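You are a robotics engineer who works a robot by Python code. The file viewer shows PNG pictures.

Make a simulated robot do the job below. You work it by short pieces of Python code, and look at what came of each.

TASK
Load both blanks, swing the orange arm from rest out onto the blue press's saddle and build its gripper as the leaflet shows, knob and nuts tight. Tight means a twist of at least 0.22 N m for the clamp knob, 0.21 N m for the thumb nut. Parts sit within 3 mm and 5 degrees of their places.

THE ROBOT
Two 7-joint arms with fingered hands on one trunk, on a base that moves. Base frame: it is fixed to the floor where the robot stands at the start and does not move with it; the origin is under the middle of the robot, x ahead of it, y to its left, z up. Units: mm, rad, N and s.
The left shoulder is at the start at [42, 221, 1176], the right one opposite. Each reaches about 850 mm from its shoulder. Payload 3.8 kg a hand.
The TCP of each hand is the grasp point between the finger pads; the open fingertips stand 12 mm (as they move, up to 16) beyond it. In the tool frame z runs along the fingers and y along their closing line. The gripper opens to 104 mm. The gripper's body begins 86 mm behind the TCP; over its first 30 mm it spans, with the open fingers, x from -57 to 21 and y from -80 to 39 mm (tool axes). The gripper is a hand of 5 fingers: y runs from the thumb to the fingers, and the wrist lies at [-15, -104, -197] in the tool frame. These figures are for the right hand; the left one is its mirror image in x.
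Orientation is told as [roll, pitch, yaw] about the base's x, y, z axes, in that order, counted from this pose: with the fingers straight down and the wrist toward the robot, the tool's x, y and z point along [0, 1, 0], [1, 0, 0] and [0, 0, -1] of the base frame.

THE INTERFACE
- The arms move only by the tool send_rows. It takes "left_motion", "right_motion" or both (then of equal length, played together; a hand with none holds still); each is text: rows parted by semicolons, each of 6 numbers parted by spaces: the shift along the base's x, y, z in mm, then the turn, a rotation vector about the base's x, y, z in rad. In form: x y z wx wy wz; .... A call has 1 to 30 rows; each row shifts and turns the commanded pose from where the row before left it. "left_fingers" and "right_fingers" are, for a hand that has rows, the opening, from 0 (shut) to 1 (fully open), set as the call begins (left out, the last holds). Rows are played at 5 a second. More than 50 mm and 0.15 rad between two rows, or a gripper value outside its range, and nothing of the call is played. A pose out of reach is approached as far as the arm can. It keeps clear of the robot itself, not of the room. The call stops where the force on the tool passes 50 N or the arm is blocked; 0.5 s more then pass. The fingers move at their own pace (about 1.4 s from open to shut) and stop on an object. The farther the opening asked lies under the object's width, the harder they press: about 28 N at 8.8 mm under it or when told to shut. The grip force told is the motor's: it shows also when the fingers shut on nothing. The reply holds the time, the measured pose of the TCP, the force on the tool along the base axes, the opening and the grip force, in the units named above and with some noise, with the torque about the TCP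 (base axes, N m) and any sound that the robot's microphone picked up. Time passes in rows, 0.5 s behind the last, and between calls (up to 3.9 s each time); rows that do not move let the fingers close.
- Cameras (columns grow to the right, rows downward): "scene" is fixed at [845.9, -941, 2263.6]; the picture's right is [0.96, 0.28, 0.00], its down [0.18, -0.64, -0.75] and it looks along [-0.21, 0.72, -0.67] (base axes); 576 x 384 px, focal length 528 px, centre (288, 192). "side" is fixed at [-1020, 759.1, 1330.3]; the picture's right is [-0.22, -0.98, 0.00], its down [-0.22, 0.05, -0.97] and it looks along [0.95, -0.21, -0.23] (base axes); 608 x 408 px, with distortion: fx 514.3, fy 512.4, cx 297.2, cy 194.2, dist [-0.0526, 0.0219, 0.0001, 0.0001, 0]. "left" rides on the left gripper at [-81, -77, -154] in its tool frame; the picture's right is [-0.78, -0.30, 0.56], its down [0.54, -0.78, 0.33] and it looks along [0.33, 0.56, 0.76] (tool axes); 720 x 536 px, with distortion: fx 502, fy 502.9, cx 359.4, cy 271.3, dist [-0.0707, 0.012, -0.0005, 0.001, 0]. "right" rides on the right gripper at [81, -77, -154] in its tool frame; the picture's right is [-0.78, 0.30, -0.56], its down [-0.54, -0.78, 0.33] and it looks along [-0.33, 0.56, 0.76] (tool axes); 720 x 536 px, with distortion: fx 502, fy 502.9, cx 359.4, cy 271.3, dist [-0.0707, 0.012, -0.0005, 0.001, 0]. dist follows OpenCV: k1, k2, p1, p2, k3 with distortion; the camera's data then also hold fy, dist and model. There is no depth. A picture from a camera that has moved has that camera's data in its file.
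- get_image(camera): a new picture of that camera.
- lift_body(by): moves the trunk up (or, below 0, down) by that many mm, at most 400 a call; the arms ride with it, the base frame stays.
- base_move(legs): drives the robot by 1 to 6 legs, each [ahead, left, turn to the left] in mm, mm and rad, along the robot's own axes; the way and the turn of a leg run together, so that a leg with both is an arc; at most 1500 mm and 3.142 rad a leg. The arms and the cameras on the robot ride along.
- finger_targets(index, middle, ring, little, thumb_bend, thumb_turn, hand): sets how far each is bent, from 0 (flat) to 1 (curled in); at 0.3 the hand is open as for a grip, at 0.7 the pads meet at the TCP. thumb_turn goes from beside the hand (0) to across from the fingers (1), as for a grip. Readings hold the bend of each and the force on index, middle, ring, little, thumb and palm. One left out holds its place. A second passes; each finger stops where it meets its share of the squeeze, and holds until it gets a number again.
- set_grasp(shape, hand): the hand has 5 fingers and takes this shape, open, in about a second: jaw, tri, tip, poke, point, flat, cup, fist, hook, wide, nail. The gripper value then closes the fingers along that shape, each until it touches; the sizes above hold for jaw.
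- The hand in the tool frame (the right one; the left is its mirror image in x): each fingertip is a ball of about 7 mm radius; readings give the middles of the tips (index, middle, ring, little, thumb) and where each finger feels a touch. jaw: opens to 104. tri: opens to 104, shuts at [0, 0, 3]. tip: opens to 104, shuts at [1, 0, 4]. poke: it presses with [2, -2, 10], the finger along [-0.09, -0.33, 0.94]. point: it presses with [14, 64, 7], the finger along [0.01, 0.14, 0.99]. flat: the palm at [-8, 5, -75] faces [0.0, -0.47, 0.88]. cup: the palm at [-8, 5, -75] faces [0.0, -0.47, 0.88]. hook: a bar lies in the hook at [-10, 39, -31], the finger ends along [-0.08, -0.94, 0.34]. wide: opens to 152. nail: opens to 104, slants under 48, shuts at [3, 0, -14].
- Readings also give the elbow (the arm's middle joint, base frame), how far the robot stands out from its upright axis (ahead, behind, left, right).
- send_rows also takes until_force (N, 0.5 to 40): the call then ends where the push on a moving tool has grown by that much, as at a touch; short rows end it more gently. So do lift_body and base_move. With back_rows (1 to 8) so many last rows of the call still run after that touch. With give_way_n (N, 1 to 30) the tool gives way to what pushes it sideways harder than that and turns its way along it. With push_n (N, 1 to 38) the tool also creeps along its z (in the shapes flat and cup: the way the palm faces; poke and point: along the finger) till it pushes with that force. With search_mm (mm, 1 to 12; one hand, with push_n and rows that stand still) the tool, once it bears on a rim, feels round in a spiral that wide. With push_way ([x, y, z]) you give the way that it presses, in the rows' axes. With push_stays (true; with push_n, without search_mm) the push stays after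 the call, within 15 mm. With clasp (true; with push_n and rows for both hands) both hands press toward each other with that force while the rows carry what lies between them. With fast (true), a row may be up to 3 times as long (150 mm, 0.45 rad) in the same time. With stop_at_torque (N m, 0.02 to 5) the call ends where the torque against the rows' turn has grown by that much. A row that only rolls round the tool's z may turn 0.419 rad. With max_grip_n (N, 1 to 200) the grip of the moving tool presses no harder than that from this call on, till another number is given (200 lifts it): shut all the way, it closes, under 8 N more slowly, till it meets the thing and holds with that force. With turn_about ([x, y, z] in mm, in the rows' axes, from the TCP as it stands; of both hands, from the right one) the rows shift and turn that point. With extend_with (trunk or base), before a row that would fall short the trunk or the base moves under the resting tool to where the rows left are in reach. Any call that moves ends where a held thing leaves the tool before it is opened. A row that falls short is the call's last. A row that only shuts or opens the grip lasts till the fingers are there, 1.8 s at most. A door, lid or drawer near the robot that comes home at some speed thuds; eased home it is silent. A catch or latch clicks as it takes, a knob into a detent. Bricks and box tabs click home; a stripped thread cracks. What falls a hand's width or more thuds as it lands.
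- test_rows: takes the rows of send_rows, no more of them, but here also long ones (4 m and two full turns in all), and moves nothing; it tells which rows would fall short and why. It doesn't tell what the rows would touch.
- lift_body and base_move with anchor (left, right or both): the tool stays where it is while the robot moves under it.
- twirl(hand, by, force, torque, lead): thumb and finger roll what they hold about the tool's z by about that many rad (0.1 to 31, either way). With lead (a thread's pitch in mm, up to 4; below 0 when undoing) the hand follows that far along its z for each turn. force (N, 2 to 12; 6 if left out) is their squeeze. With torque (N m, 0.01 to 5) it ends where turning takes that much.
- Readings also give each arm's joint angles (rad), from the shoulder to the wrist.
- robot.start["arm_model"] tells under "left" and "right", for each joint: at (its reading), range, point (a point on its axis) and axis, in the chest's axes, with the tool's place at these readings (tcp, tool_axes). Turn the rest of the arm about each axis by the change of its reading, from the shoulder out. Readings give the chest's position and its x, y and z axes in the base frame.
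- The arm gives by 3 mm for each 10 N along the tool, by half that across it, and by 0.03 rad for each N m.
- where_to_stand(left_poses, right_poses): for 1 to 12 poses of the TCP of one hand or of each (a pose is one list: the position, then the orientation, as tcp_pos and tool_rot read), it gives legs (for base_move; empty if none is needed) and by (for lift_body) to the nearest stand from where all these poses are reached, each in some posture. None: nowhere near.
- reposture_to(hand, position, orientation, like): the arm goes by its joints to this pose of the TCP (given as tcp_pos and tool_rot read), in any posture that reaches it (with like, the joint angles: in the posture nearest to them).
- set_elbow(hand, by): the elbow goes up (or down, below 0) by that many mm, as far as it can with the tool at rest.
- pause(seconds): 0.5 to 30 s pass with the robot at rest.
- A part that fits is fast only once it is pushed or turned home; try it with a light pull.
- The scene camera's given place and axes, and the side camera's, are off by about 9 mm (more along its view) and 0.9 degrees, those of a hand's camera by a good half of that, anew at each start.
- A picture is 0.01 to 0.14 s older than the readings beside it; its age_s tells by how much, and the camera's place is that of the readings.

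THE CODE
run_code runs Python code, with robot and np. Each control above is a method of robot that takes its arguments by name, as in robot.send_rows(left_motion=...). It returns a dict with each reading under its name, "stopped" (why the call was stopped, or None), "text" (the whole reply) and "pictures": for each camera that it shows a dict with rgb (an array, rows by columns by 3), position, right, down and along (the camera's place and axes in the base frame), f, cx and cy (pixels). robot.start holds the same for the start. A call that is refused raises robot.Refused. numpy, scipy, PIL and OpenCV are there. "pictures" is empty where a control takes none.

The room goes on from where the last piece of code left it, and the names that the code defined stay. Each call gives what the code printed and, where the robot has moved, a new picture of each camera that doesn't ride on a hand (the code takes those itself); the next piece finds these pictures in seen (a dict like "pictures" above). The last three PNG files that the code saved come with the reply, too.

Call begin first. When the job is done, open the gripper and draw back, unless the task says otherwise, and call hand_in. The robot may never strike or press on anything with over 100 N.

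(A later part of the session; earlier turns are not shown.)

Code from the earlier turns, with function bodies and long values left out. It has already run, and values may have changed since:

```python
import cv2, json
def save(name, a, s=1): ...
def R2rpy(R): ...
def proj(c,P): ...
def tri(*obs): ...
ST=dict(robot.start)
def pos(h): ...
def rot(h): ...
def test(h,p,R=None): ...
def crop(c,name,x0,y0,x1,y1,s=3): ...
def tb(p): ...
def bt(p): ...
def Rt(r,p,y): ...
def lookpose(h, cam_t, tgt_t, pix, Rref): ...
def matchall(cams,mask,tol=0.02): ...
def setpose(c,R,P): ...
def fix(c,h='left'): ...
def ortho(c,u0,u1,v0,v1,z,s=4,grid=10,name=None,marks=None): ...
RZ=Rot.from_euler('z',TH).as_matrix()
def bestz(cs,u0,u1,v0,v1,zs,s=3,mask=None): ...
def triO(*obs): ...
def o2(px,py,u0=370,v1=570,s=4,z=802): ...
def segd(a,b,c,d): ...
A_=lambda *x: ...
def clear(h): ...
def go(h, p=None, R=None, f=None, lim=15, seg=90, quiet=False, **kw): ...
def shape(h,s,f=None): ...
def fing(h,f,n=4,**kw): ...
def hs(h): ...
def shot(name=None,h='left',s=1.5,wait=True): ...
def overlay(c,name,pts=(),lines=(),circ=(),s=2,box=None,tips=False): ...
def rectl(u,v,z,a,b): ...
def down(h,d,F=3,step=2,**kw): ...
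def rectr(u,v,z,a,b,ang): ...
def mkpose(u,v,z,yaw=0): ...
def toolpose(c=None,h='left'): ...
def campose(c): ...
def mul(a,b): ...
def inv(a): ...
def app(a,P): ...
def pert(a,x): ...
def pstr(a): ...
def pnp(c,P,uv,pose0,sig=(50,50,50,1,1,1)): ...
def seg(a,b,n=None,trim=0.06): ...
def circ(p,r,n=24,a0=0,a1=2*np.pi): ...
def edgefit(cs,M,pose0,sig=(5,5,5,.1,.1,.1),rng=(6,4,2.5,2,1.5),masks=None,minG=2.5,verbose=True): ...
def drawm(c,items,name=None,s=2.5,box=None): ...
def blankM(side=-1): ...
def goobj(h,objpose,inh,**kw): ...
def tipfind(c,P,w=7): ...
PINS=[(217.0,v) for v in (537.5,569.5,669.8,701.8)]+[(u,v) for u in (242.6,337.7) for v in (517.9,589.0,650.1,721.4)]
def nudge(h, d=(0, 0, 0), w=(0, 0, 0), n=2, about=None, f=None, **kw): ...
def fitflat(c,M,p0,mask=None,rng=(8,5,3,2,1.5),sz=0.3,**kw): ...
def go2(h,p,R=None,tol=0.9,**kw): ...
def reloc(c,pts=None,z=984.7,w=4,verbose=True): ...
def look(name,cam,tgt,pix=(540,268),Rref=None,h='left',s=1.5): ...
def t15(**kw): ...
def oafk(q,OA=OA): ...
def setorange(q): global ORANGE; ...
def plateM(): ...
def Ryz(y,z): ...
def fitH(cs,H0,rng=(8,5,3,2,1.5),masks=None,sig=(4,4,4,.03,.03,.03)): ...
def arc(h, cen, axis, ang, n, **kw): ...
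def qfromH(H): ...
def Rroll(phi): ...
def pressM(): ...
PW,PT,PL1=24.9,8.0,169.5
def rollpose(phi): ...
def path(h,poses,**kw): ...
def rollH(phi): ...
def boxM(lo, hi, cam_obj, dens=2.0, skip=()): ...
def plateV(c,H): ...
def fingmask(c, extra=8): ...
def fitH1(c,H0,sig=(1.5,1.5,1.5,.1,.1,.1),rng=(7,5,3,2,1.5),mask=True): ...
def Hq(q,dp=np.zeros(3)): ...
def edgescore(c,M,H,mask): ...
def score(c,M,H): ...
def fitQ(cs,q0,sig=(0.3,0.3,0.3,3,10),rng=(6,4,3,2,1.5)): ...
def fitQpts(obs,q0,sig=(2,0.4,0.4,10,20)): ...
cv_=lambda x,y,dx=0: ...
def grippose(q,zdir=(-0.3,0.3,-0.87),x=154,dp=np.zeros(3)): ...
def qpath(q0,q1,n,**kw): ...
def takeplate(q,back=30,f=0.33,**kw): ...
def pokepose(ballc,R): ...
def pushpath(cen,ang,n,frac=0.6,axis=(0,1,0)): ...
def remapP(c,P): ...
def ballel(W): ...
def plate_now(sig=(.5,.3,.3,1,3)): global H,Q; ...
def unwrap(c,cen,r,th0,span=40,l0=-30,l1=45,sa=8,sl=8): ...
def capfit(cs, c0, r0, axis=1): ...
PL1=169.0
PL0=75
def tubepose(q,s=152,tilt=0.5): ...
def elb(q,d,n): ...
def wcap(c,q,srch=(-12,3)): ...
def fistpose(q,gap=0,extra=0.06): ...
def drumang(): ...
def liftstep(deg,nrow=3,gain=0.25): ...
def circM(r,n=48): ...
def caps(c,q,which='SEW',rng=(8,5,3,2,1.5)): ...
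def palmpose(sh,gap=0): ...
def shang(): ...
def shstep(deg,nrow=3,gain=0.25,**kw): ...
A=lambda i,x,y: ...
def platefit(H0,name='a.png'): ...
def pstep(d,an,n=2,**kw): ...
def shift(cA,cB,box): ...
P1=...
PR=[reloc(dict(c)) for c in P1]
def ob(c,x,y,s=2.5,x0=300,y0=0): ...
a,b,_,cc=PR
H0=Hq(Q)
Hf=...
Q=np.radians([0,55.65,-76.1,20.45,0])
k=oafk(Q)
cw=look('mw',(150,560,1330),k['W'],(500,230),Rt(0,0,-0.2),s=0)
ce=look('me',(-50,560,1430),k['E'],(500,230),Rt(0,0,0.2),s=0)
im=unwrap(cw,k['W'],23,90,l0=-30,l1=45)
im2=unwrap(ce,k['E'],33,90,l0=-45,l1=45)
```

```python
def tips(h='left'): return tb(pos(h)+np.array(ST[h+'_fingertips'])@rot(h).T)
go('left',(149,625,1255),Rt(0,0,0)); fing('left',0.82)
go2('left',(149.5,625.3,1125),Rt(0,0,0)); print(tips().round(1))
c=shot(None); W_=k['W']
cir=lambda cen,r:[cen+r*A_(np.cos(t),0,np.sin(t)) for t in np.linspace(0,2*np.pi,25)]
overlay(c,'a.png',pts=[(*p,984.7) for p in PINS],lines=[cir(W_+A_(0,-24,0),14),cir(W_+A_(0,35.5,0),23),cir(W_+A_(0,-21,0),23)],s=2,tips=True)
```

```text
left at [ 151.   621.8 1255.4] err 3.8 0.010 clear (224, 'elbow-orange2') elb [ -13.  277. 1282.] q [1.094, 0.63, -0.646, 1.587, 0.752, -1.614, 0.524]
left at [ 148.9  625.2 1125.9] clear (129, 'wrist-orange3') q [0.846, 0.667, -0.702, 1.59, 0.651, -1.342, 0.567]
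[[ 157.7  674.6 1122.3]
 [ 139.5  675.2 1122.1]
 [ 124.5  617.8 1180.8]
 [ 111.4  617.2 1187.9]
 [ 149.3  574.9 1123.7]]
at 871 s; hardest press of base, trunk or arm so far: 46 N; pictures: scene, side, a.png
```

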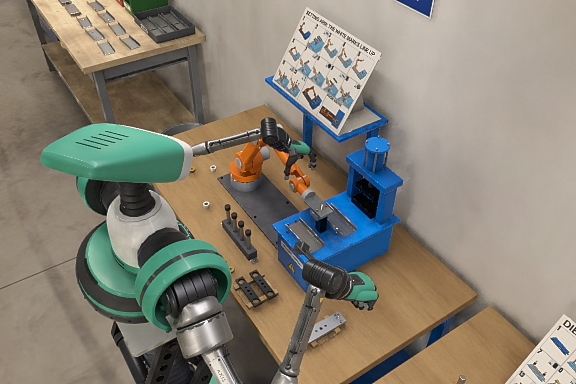

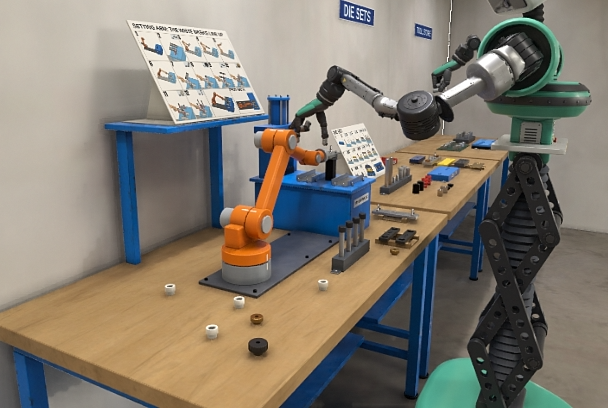

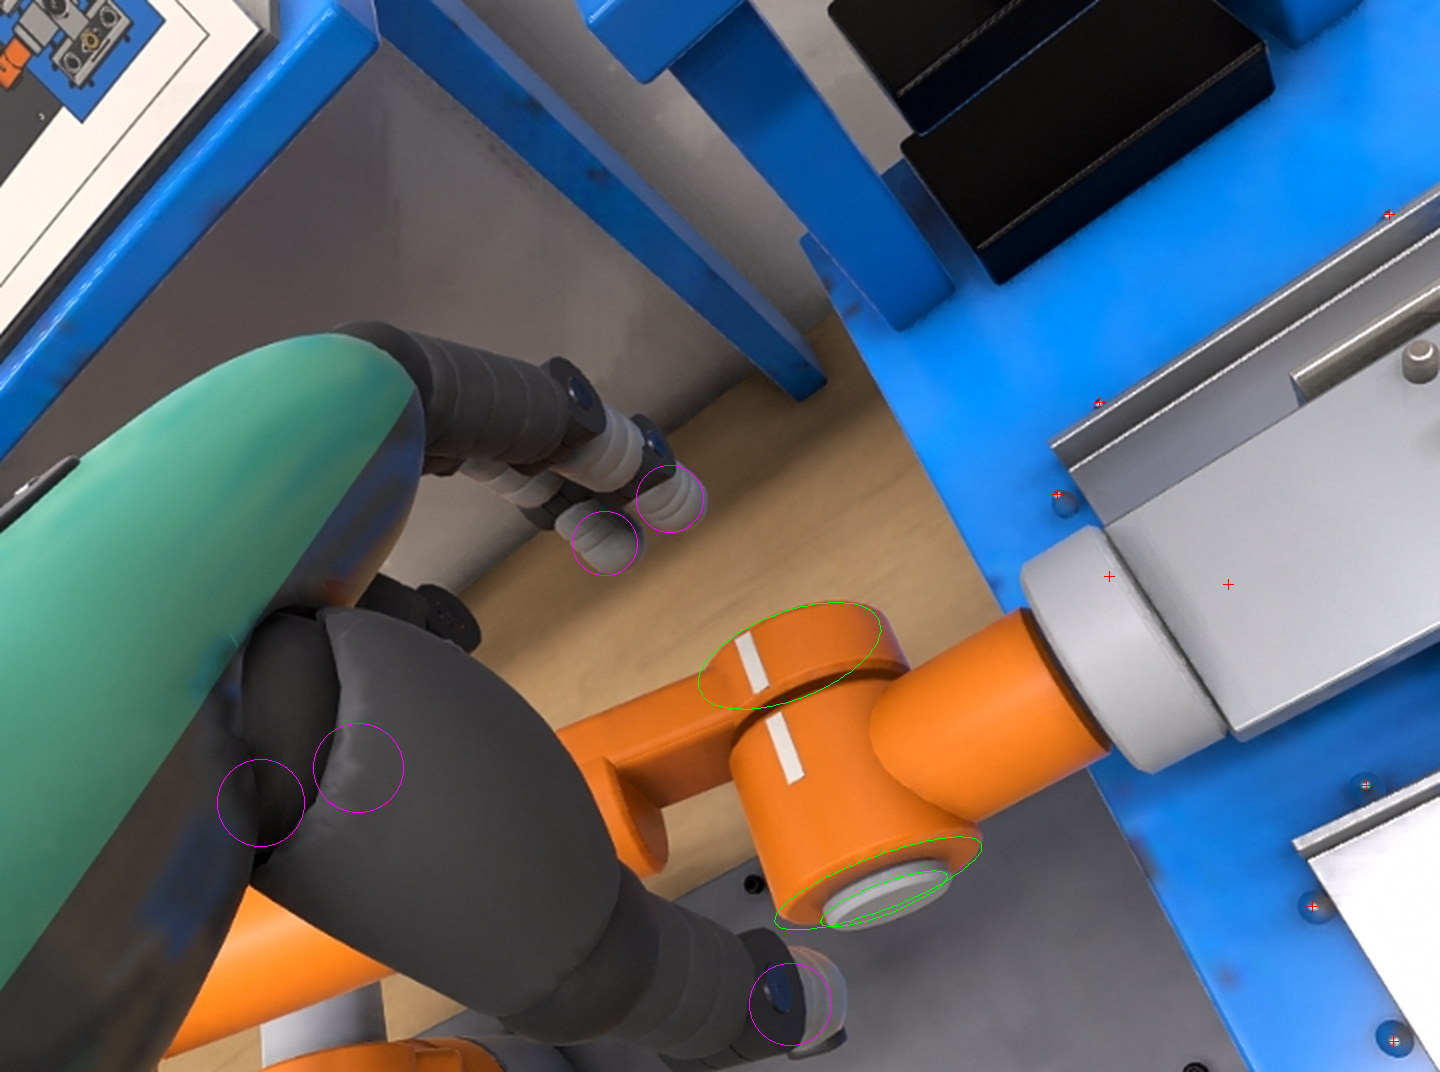

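```python
r=down('left',52,F=3,step=4); assert not r['stopped']
go2('left',(149.8,625.2,1072.5),Rt(0,0,0),tol=0.6)
cW0=shot(None)
fing('left',0.62,n=3); hs('left')
fing('left',0.0,n=6,max_grip_n=8); hs('left'); print(tips().round(1))
c=shot(None); overlay(c,'a.png',pts=[(*p,984.7) for p in PINS],s=2,tips=True)
```

```text
left p [ 150.6  625.3 1075.2] F [-0.6  0.2  3.1] M [0.03 0.08 0.01] w 84.8 g 0.1 ff [0.1, 0.0, 2.2, 0.0, 0.0, 0.1] stop None
left at [ 150.6  627.2 1074.5] clear (85, 'wrist-orange3') q [0.771, 0.649, -0.726, 1.538, 0.593, -1.227, 0.569]
left p [ 151.8  626.2 1073.3] F [ 2.6 -3.  10.7] M [0.35 0.4  0.03] w 65.3 g 0.0 ff [0.0, 0.1, 11.1, 0.0, 0.1, 0.0] stop None
left p [ 151.3  628.1 1074.2] F [2.9 0.3 9. ] M [ 0.07  0.27 -0.1 ] w 56.6 g 7.7 ff [2.5, 3.3, 7.9, 0.0, 8.2, 0.0] stop None
[[ 159.9  661.9 1070.4]
 [ 142.6  662.5 1070.2]
 [ 126.1  621.2 1136.2]
 [ 115.5  620.9 1141.8]
 [ 151.2  589.1 1071. ]]
at 880 s; hardest press of base, trunk or arm so far: 46 N; pictures: scene, side, a.png
```

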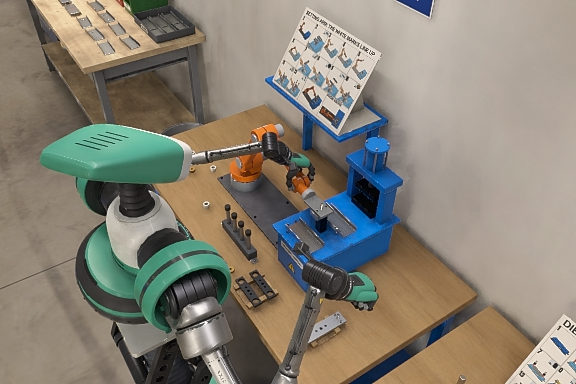

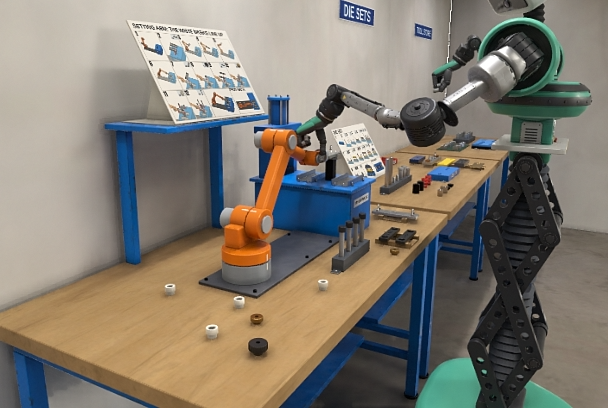

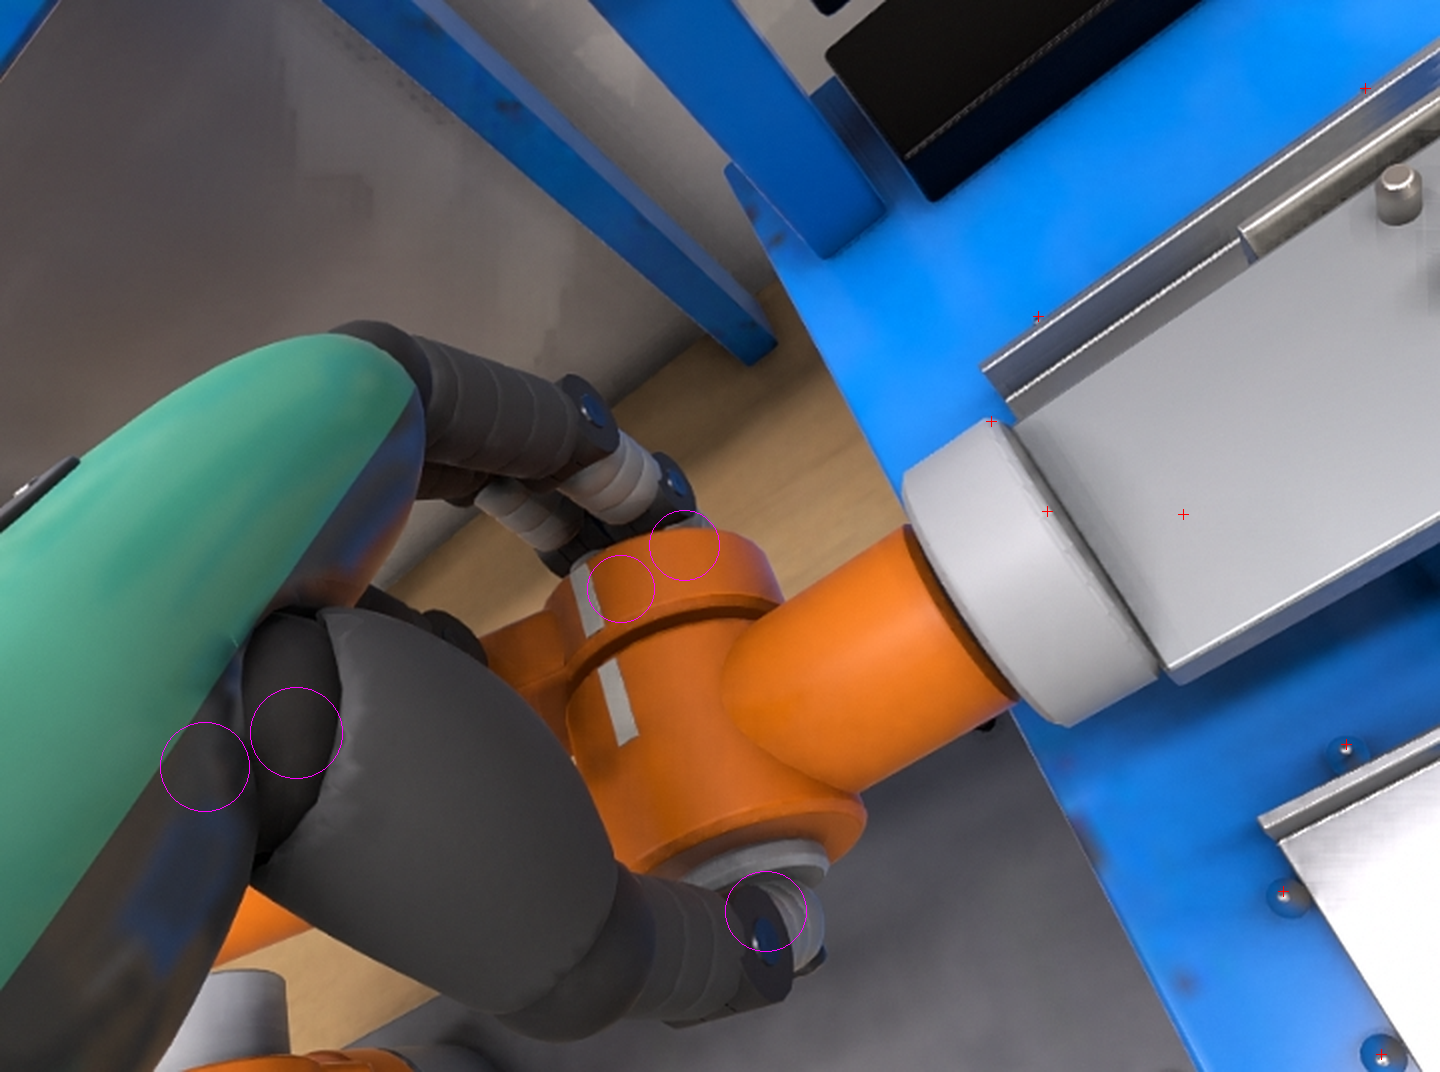

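```python
fing('left',0.63,n=3); nudge('left',(0,-1,6)); hs('left')
go2('left',(150,625.6,1078),Rt(0,0,0),tol=0.7); hs('left')
fing('left',0.0,n=6,max_grip_n=10); hs('left')
fing('left',0.0,n=4,max_grip_n=26); hs('left'); print(tips().round(1))
def headfit(H0,name='a.png',box=(400,0,720,400)):
    c=reloc(shot(None),verbose=True)
    M=np.vstack([seg((PL0+3,-PW,0),(PL1,-PW,0)),seg((PL0+3,PW,0),(PL1,PW,0))])
    overlay(c,name,pts=[(*p,984.7) for p in PINS]+list(app(H0,[(140,18,8),(140,-18,8),(140,0,24),(PL0+1,-PW,0)])),s=3,box=box); return c
cW1=headfit(Hq(Q))
```

```text
left p [ 150.4  624.1 1071.9] F [1.  0.9 2.4] M [ 0.02  0.13 -0.08] w 65.9 g 0.1 ff [0.0, 0.0, 4.1, 0.0, 0.0, 0.1] stop None
left at [ 146.1  623.3 1077.6] err 4.6 0.012 clear (88, 'wrist-orange3') elb [ -15.  230. 1219.] q [0.771, 0.658, -0.716, 1.55, 0.611, -1.25, 0.569]
left at [ 148.7  624.5 1076.5] clear (89, 'wrist-orange3') q [0.773, 0.656, -0.721, 1.553, 0.599, -1.246, 0.565]
left p [ 148.7  624.5 1076.5] F [-0.3 -0.8  0.7] M [-0.02 -0.01  0.01] w 65.9 g 0.1 ff [0.1, 0.1, 0.1, 0.0, 0.0, 0.1] stop None
left p [ 148.6  624.3 1076. ] F [-0.8  0.2 -0.3] M [0.01 0.03 0.01] w 56.1 g 10.2 ff [4.3, 5.1, 0.1, 0.1, 9.5, 0.1] stop None
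left p [ 148.6  624.4 1076.1] F [-0.6 -2.9  0.3] M [-0.02 -0.01  0.04] w 49.9 g 25.8 ff [11.7, 12.3, 0.0, 0.0, 26.9, 0.1] stop None
[[ 157.4  659.7 1072.1]
 [ 141.   659.1 1072.1]
 [ 123.8  618.5 1141.1]
 [ 111.9  618.9 1146.7]
 [ 148.4  588.5 1072.7]]
reloc 4 [-0.584 -0.135 -0.107 -0.001 -0.    -0.004] [ 0.2 -0.1  0.8  0.1 -0.2 -2.4 -0.8  0.7]
at 889 s; hardest press of base, trunk or arm so far: 46 N; pictures: scene, side, a.png
```

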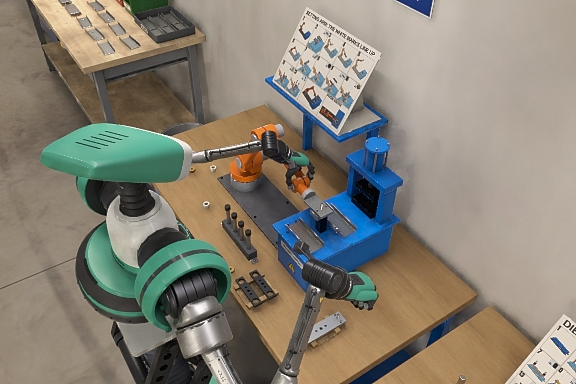

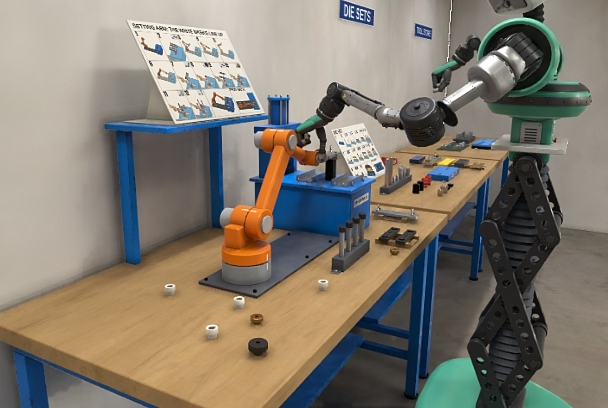

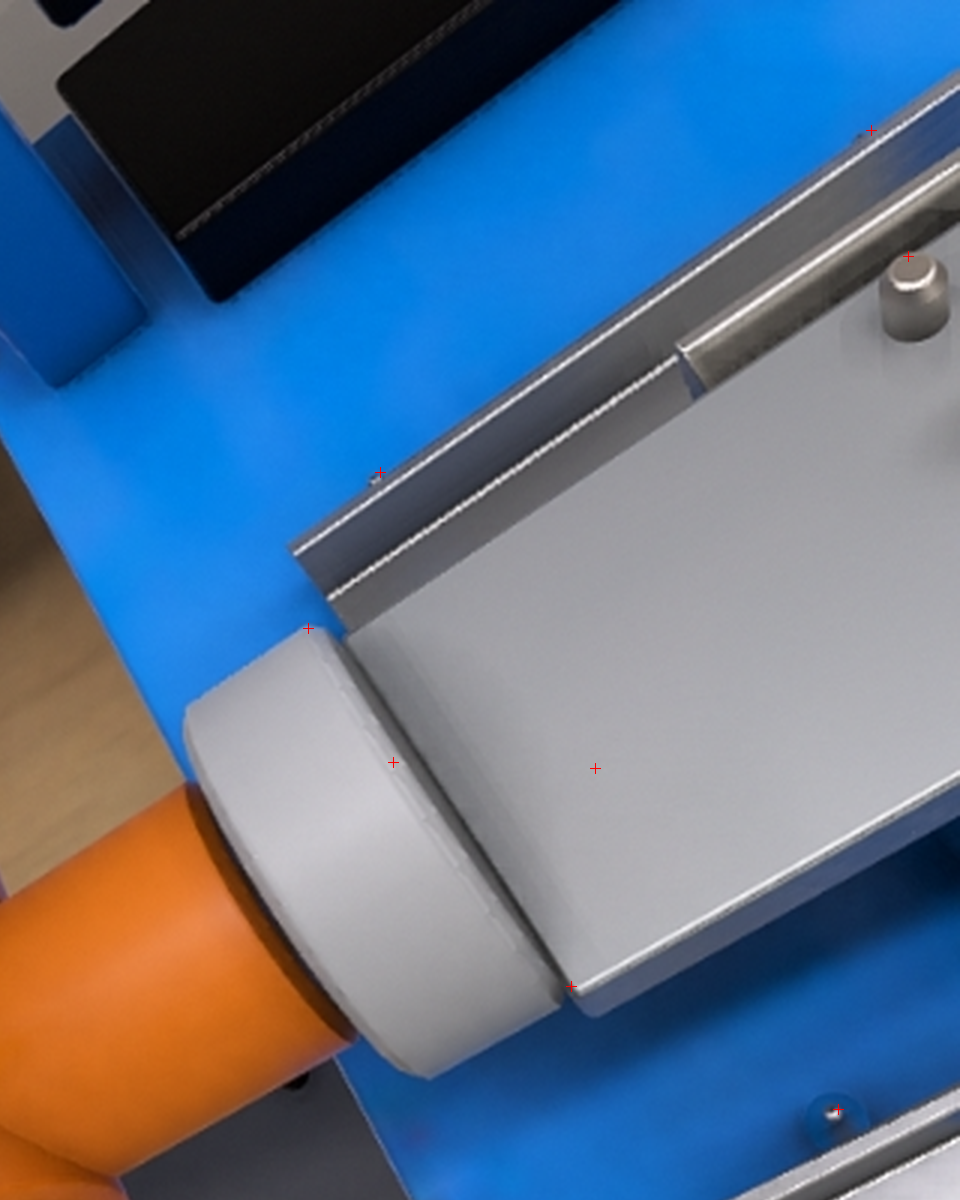

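```python
go('right',(520,500,1180),Rt(0.15,-0.2,0.2))
cR0=look('rl',(430,440,1195),(300,619,1075),(170,160),Rt(0,0,0.2),h='right',s=0); crop(cR0,'a.png',20,20,320,270,4); hs('left')
```

```text
right at [ 520.8  500.3 1180.6] err 1.0 0.004 clear (338, 'cam-orange4') elb [ 793.  159. 1193.] q [0.424, 0.799, -0.37, 2.234, 0.712, -1.323, 0.616]
rl tcp [ 425.  585. 1072.] [ 0.261 -0.422  0.303]
right at [ 424.7  582.9 1071.5] err 2.0 0.002 clear (180, 'wrist-box0') elb [ 720.  166. 1145.] q [0.386, 0.517, -0.588, 1.798, 0.513, -0.723, 0.424]
left p [ 148.6  624.8 1076.1] F [-1.  -1.8 -0.1] M [0.01 0.01 0.  ] w 49.4 g 25.4 ff [11.8, 12.5, 0.1, 0.0, 26.3, 0.1] stop None
at 896 s; hardest press of base, trunk or arm so far: 46 N; pictures: scene, side, a.png
```

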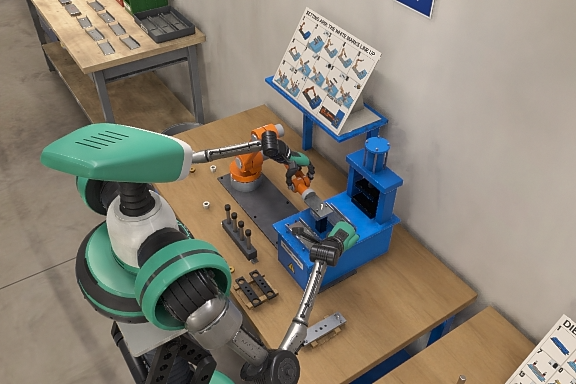

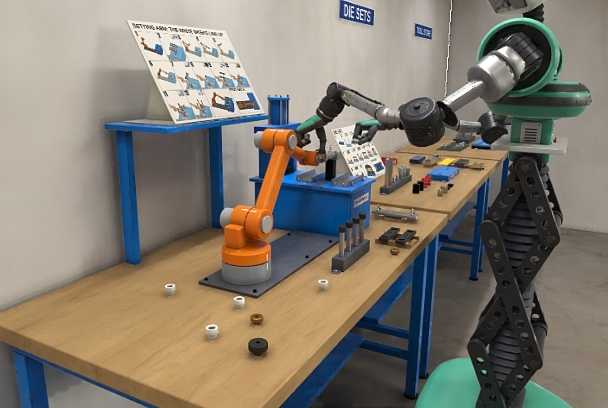

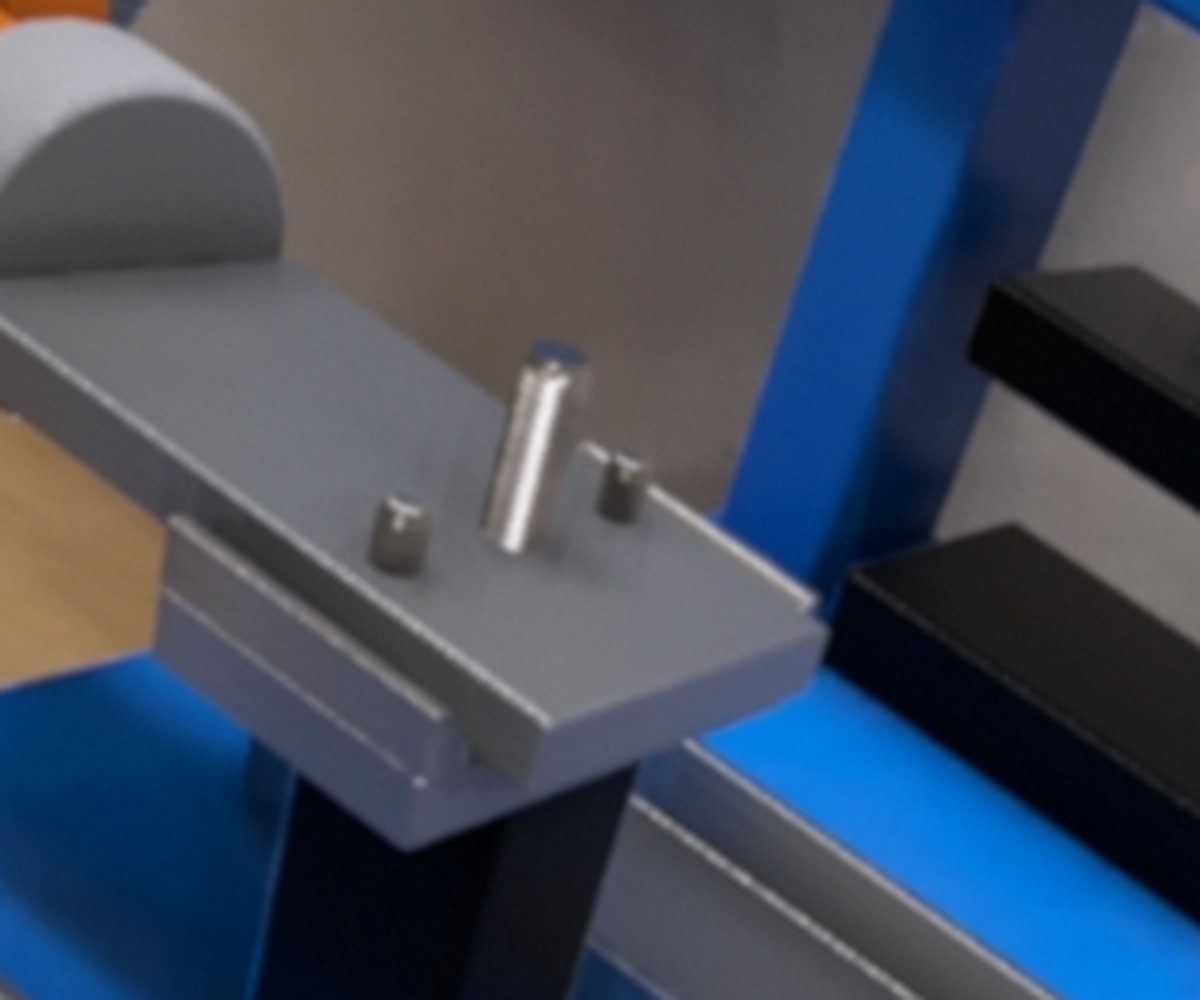

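```python
def tmatch(cA,cB,box,sr=25):
    x0,y0,x1,y1=box; gA=cv2.cvtColor(cA['rgb'],cv2.COLOR_RGB2GRAY).astype('f4'); gB=cv2.cvtColor(cB['rgb'],cv2.COLOR_RGB2GRAY).astype('f4')
    gA=cv2.GaussianBlur(gA,(0,0),0.8);gB=cv2.GaussianBlur(gB,(0,0),0.8)
    X0=max(0,x0-sr);Y0=max(0,y0-sr); m=cv2.matchTemplate(gB[Y0:y1+sr,X0:x1+sr],gA[y0:y1,x0:x1],cv2.TM_CCOEFF_NORMED)
    j,i=np.unravel_index(m.argmax(),m.shape); sub=lambda a,b,c:0.5*(a-c)/(a-2*b+c)
    try: return np.array([X0+i+sub(*m[j,i-1:i+2])-x0,Y0+j+sub(*m[j-1:j+2,i])-y0])
    except: return np.array([X0+i-x0,Y0+j-y0],float)
Pd=A_(289.6,601.5,1073); J_=np.array([(proj(cR0,bt(Pd+d))-proj(cR0,bt(Pd)))[0] for d in (A_(1,0,0),A_(0,0,1))]).T
def trk():
    c=shot(None,'right',wait=False); s=tmatch(cR0,c,(108,140,132,168))-tmatch(cR0,c,(75,196,128,245)); d=np.linalg.solve(J_,s); return c,d
nn=A_(np.sin(0.35),0,np.cos(0.35)); dd=A_(np.cos(0.35),0,-np.sin(0.35))
for i in range(8):
    F_=tb(ST['left_force']); corr=A_(0,1,0)*np.clip(F_[1]*.2,-.7,.7)+dd*np.clip((F_@dd)*.15,-.7,.7)
    r=nudge('left',nn*2+corr,n=2); c,d=trk(); F_=tb(ST['left_force'])
    print(tb(pos('left')).round(1),'F',F_.round(1),'w',ST['left_width'],ST['left_finger forces'],'du,dz',d.round(1),r['stopped'])
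    if r['stopped'] or d[1]>3.5 or F_@nn<-30: break
crop(c,'a.png',20,20,320,270,4)
```

```text
[ 148.7  624.7 1076.3] F [-1.3 -1.5 -2.9] w 49.4 [12.0, 12.4, 0.0, 0.0, 26.0, 0.1] du,dz [-0.   0.1] None
[ 148.8  624.8 1076.6] F [-1.2 -2.  -8.1] w 49.4 [11.8, 12.1, 0.0, 0.1, 26.0, 0.0] du,dz [-0.2  0. ] None
[ 148.8  624.8 1076.8] F [ -2.2  -1.5 -10.1] w 49.7 [12.1, 12.2, 0.0, 0.0, 25.2, 0.0] du,dz [0.1 0.3] None
[ 148.5  625.6 1078.2] F [ -3.2  -0.8 -12.3] w 49.2 [12.2, 12.2, 0.1, 0.0, 25.2, 0.2] du,dz [0.3 0.5] None
[ 148.7  625.6 1078.4] F [ -7.   -0.3 -14.3] w 48.8 [12.3, 12.5, 0.0, 0.0, 24.7, 0.0] du,dz [0.3 0.6] None
[ 149.7  626.  1079. ] F [ -5.2  -0.1 -17.2] w 48.8 [12.0, 12.4, 0.0, 0.0, 25.0, 0.0] du,dz [0.  0.6] None
[ 150.3  627.  1080.1] F [ -6.2  -1.  -18.8] w 48.4 [11.8, 12.0, 0.0, 0.0, 25.5, 0.0] du,dz [-0.1  0.8] None
[ 149.6  626.2 1081.5] F [ -6.3  -1.6 -18.9] w 48.4 [11.8, 12.1, 0.1, 0.0, 25.3, 0.0] du,dz [0. 1.] None
at 901 s; hardest press of base, trunk or arm so far: 46 N; pictures: scene, side, a.png
```

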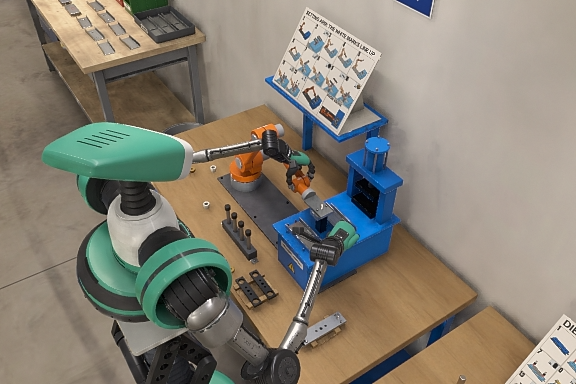

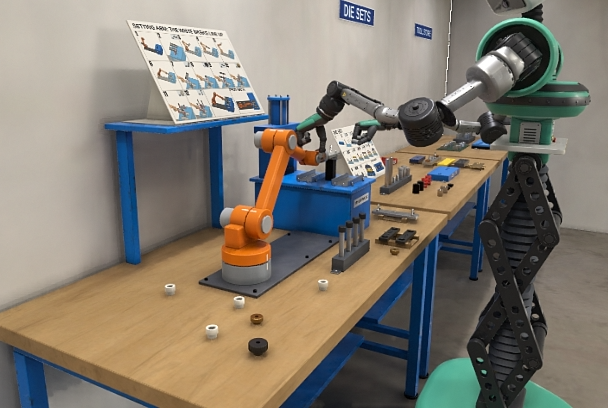

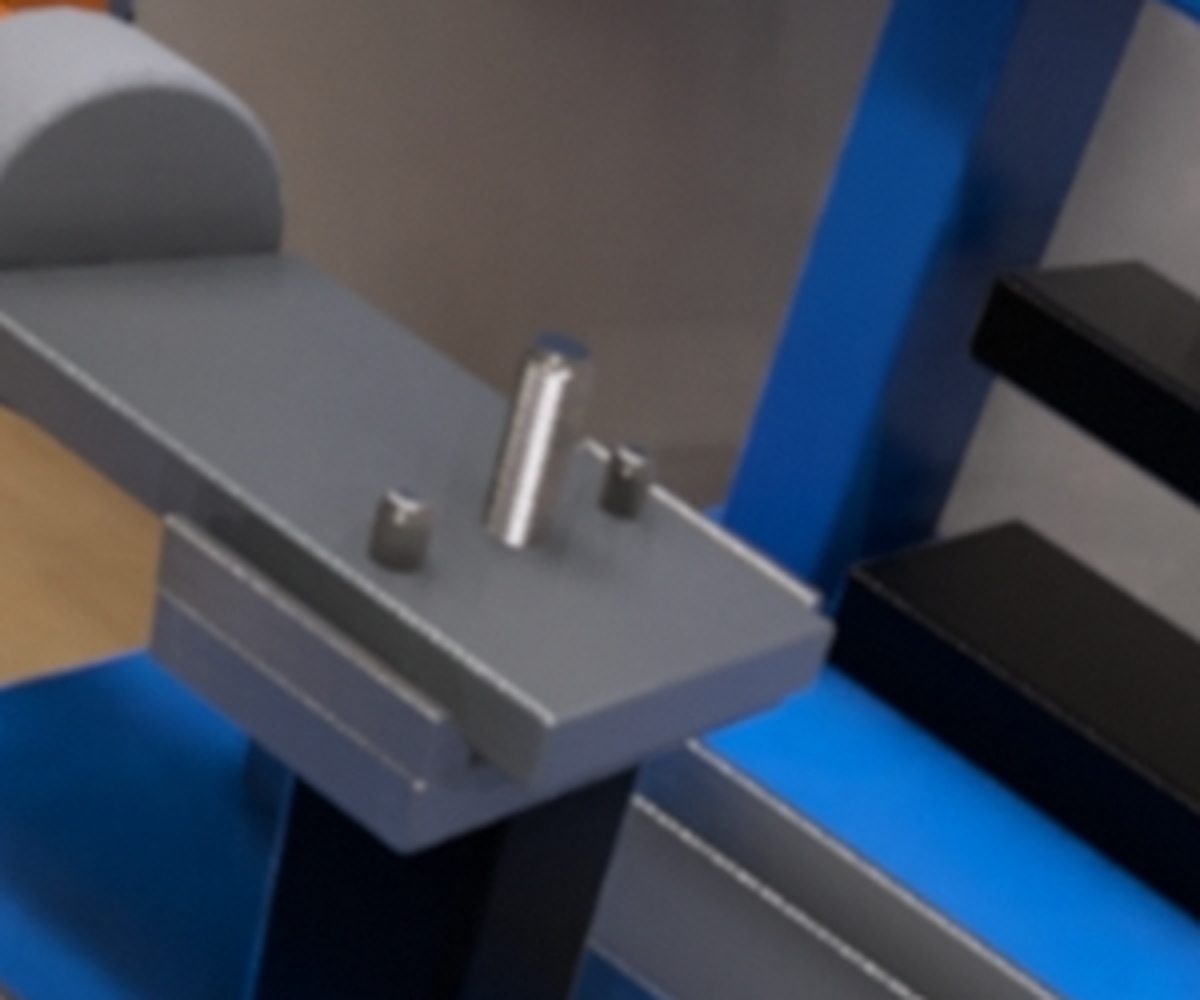

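```python
for i in range(2):
    r=nudge('left',nn*3,n=1); c,d=trk(); F_=tb(ST['left_force'])
    print(tb(pos('left')).round(1),'F',F_.round(1),'w',ST['left_width'],ST['left_finger forces'],'du,dz',d.round(1),r['stopped'],tips()[[0,1,4]].round(1).tolist())
    if r['stopped'] or d[1]>3.5: break
cl=shot(None,wait=False); overlay(cl,'a.png',s=3,tips=True,box=(200,200,600,520))
```

```text
[ 152.1  625.5 1085.8] F [ -5.5   0.1 -18. ] w 48.2 [12.3, 12.1, 0.0, 0.1, 25.1, 0.1] du,dz [0.  1.1] None [[161.2, 658.7, 1081.5], [143.7, 660.2, 1081.8], [150.8, 590.1, 1082.4]]
[ 152.7  626.2 1086. ] F [ -6.   -0.2 -18.2] w 48.2 [12.1, 12.2, 0.1, 0.0, 25.2, 0.0] du,dz [0.1 1.2] None [[161.7, 659.4, 1081.7], [145.1, 660.0, 1082.2], [151.4, 590.8, 1082.7]]
at 901 s; hardest press of base, trunk or arm so far: 46 N; pictures: scene, side, a.png
```

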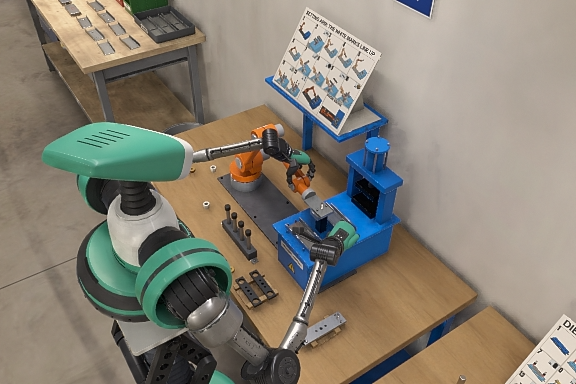

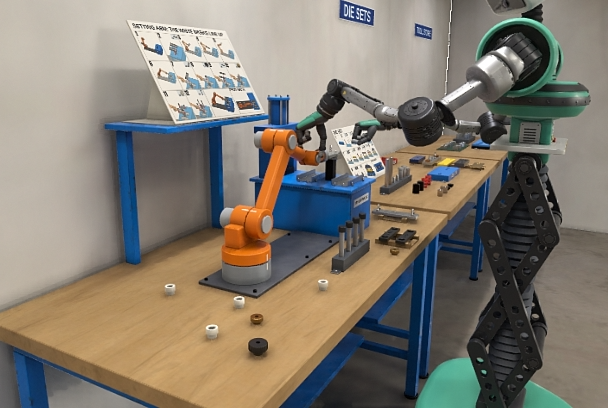

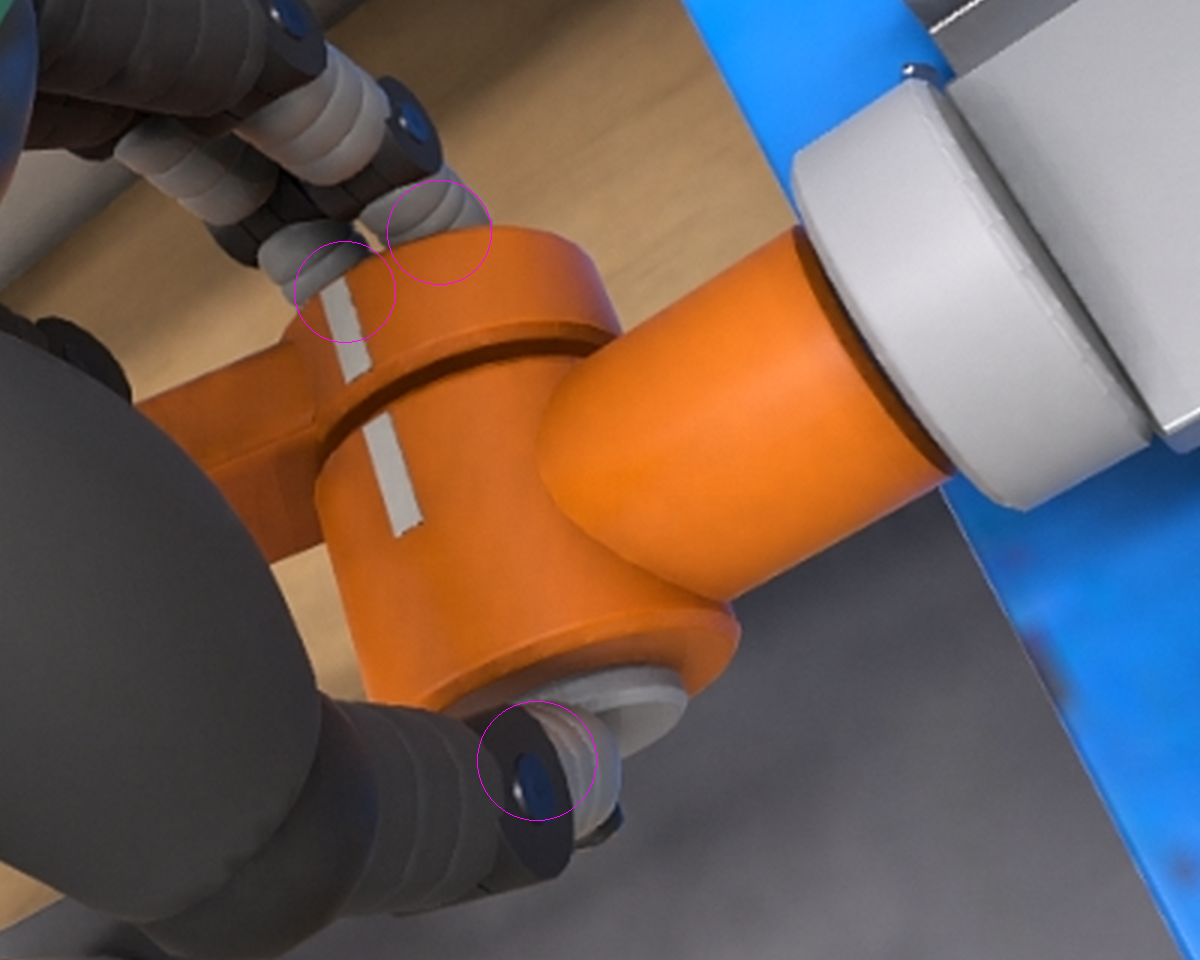

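```python
nudge('left',-nn*5,n=2); hs('left'); fing('left',0.8,n=4); c,d=trk(); print('after release',d.round(2))
go('left',(154,625.3,1135),Rt(0,0,0)); shape('left','jaw',0.85); print(tips().round(1))
go2('left',(154,625.3,1100),Rt(0,0,0))
r=down('left',48,F=2.5,step=4); print(tips().round(1))
cl=shot(None); overlay(cl,'a.png',s=2,tips=True)
```

```text
left p [ 152.7  626.2 1086.2] F [ -4.6  -0.3 -14. ] M [-0.03  0.02  0.03] w 48.2 g 25.9 ff [12.5, 12.3, 0.0, 0.0, 25.1, 0.0] stop None
after release [0.02 0.96]
left at [ 157.6  624.  1145.2] err 10.9 0.005 clear (150, 'wrist-orange3') elb [ -12.  249. 1237.] q [0.871, 0.642, -0.682, 1.607, 0.644, -1.403, 0.56]
[[ 163.3  675.9 1140.8]
 [ 146.9  676.7 1141.1]
 [ 130.5  677.  1145.1]
 [ 113.7  675.6 1160.7]
 [ 157.1  571.9 1141.9]]
left at [ 154.2  626.1 1100.6] clear (109, 'wrist-orange3') q [0.799, 0.641, -0.696, 1.573, 0.604, -1.307, 0.562]
left p [ 153.2  626.9 1052.5] F [0.  0.3 1.1] M [-0.08  0.06 -0.09] w 90.4 g 0.1 ff [0.0, 0.1, 0.1, 1.8, 0.0, 0.0] stop stopped in row 12 (left hand): the force on the tool changed by as much as was asked; the commanded pose now lies on the row's line, as far along as the tool got
[[ 159.2  678.5 1048.2]
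 [ 142.8  679.3 1048.5]
 [ 126.4  679.7 1052.5]
 [ 111.4  678.5 1069.6]
 [ 152.9  574.7 1049.6]]
at 913 s; hardest press of base, trunk or arm so far: 46 N; pictures: scene, side, a.png
```

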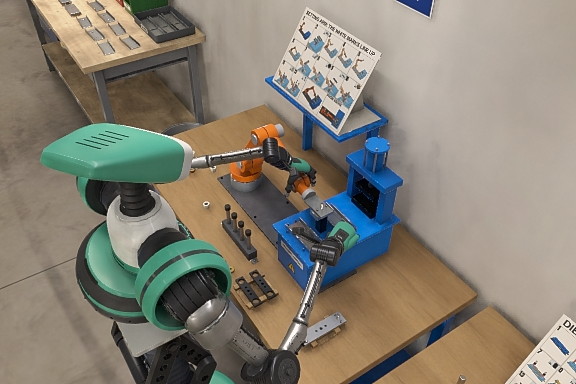

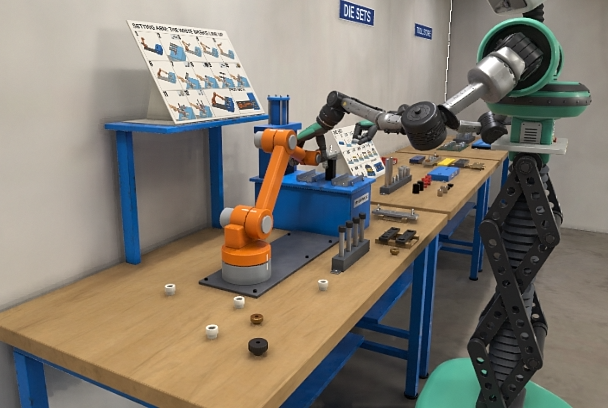

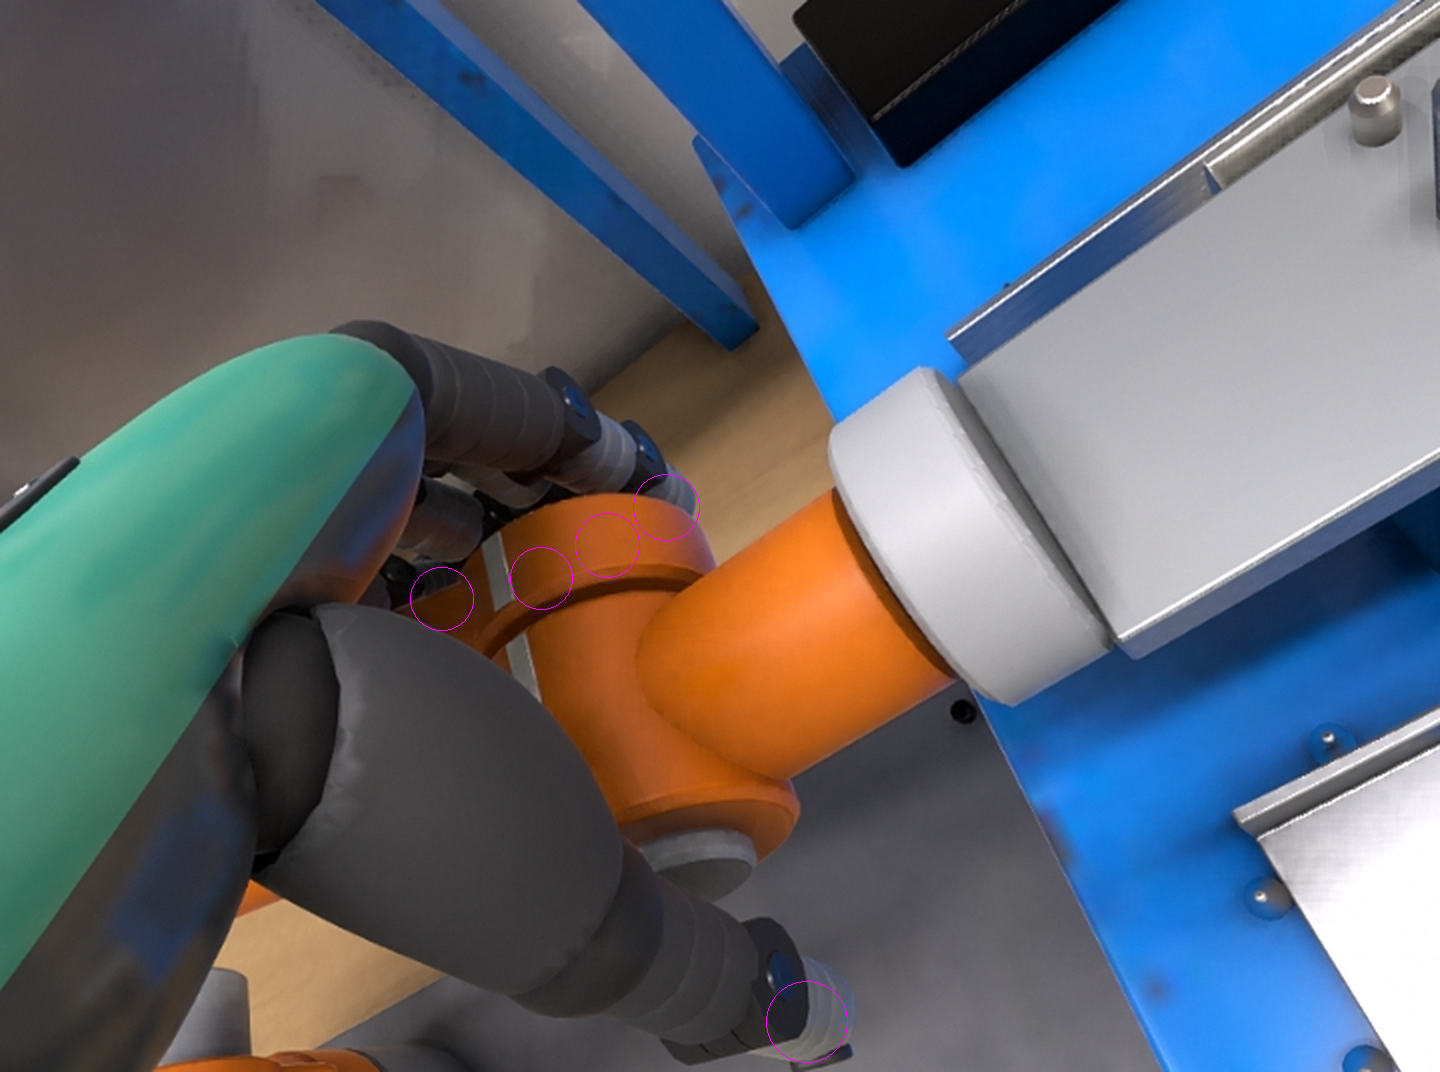

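```python
nudge('left',(0,0,2.5)); 
fing('left',0.0,n=8,max_grip_n=7); hs('left'); print(tips().round(1)); c,d=trk(); print(d.round(2))
```

```text
left p [ 153.2  627.3 1053.7] F [0.9 2.1 0.3] M [-0.04  0.05 -0.11] w 55.4 g 7.5 ff [3.4, 2.3, 1.0, 3.0, 6.8, 0.0] stop None
[[ 160.   661.3 1049.6]
 [ 142.9  661.8 1050.1]
 [ 125.4  655.8 1052.9]
 [ 111.7  669.3 1066.1]
 [ 152.3  590.1 1050.6]]
[-0.07  0.02]
at 918 s; hardest press of base, trunk or arm so far: 46 N; pictures: scene, side
```

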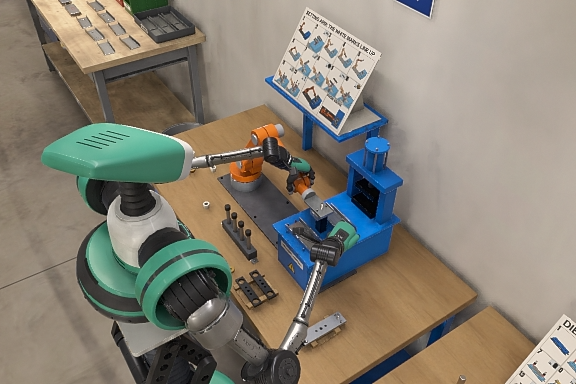

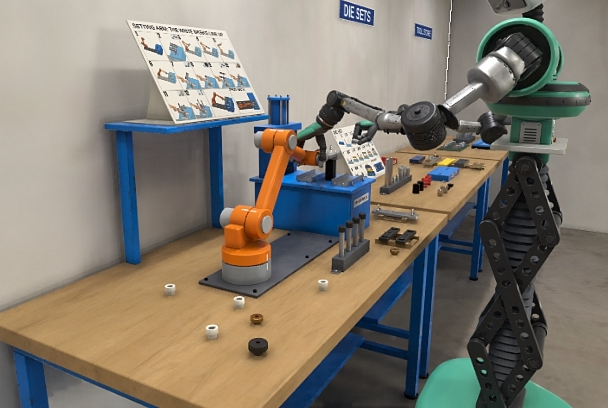

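```python
fing('left',0.0,n=4,max_grip_n=200); hs('left')
for i in range(9):
    F_=tb(ST['left_force']); corr=A_(0,1,0)*np.clip(F_[1]*.2,-.7,.7)+dd*np.clip((F_@dd)*.15,-.7,.7)
    r=nudge('left',nn*(3 if i<3 else 2)+corr,n=1); c,d=trk(); F_=tb(ST['left_force'])
    print(tb(pos('left')).round(1),'F',F_.round(1),'w',ST['left_width'],ST['left_finger forces'],'du,dz',d.round(1),r['stopped'])
    if r['stopped'] or d[1]>3.5 or F_@nn<-32: break
crop(c,'a.png',20,20,320,270,4)
```

```text
left p [ 153.3  626.8 1053.4] F [-0.2  3.3  0. ] M [-0.01  0.02 -0.34] w 50.4 g 28.1 ff [14.6, 8.4, 4.2, 7.6, 30.1, 0.0] stop None
[ 153.   627.7 1053.9] F [-2.3  1.  -4. ] w 48.4 [13.7, 7.8, 3.9, 10.6, 33.6, 0.1] du,dz [ 0.1 -0.1] None
[ 153.6  627.4 1056.6] F [ -3.5  -1.8 -11.8] w 48.4 [14.5, 7.7, 3.8, 2.8, 30.1, 0.0] du,dz [-0.   0.2] None
[ 153.6  627.7 1056.9] F [ -4.    0.1 -15.8] w 48.1 [14.0, 8.2, 4.0, 5.1, 31.8, 0.1] du,dz [0.1 0.3] None
[ 153.7  627.8 1057.1] F [ -4.5   0.1 -16.5] w 48.1 [13.5, 7.6, 4.3, 7.7, 32.9, 0.0] du,dz [0.  0.5] None
[ 154.2  628.  1057.2] F [ -6.5   0.9 -18.1] w 47.9 [13.8, 8.2, 5.5, 5.6, 31.8, 0.0] du,dz [0.3 2.6] None
[ 154.   627.2 1058.3] F [ -5.5   0.8 -19.9] w 47.7 [13.1, 7.0, 5.3, 9.8, 34.0, 0.0] du,dz [0.7 4.1] None
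at 922 s; hardest press of base, trunk or arm so far: 46 N; pictures: scene, side, a.png
```

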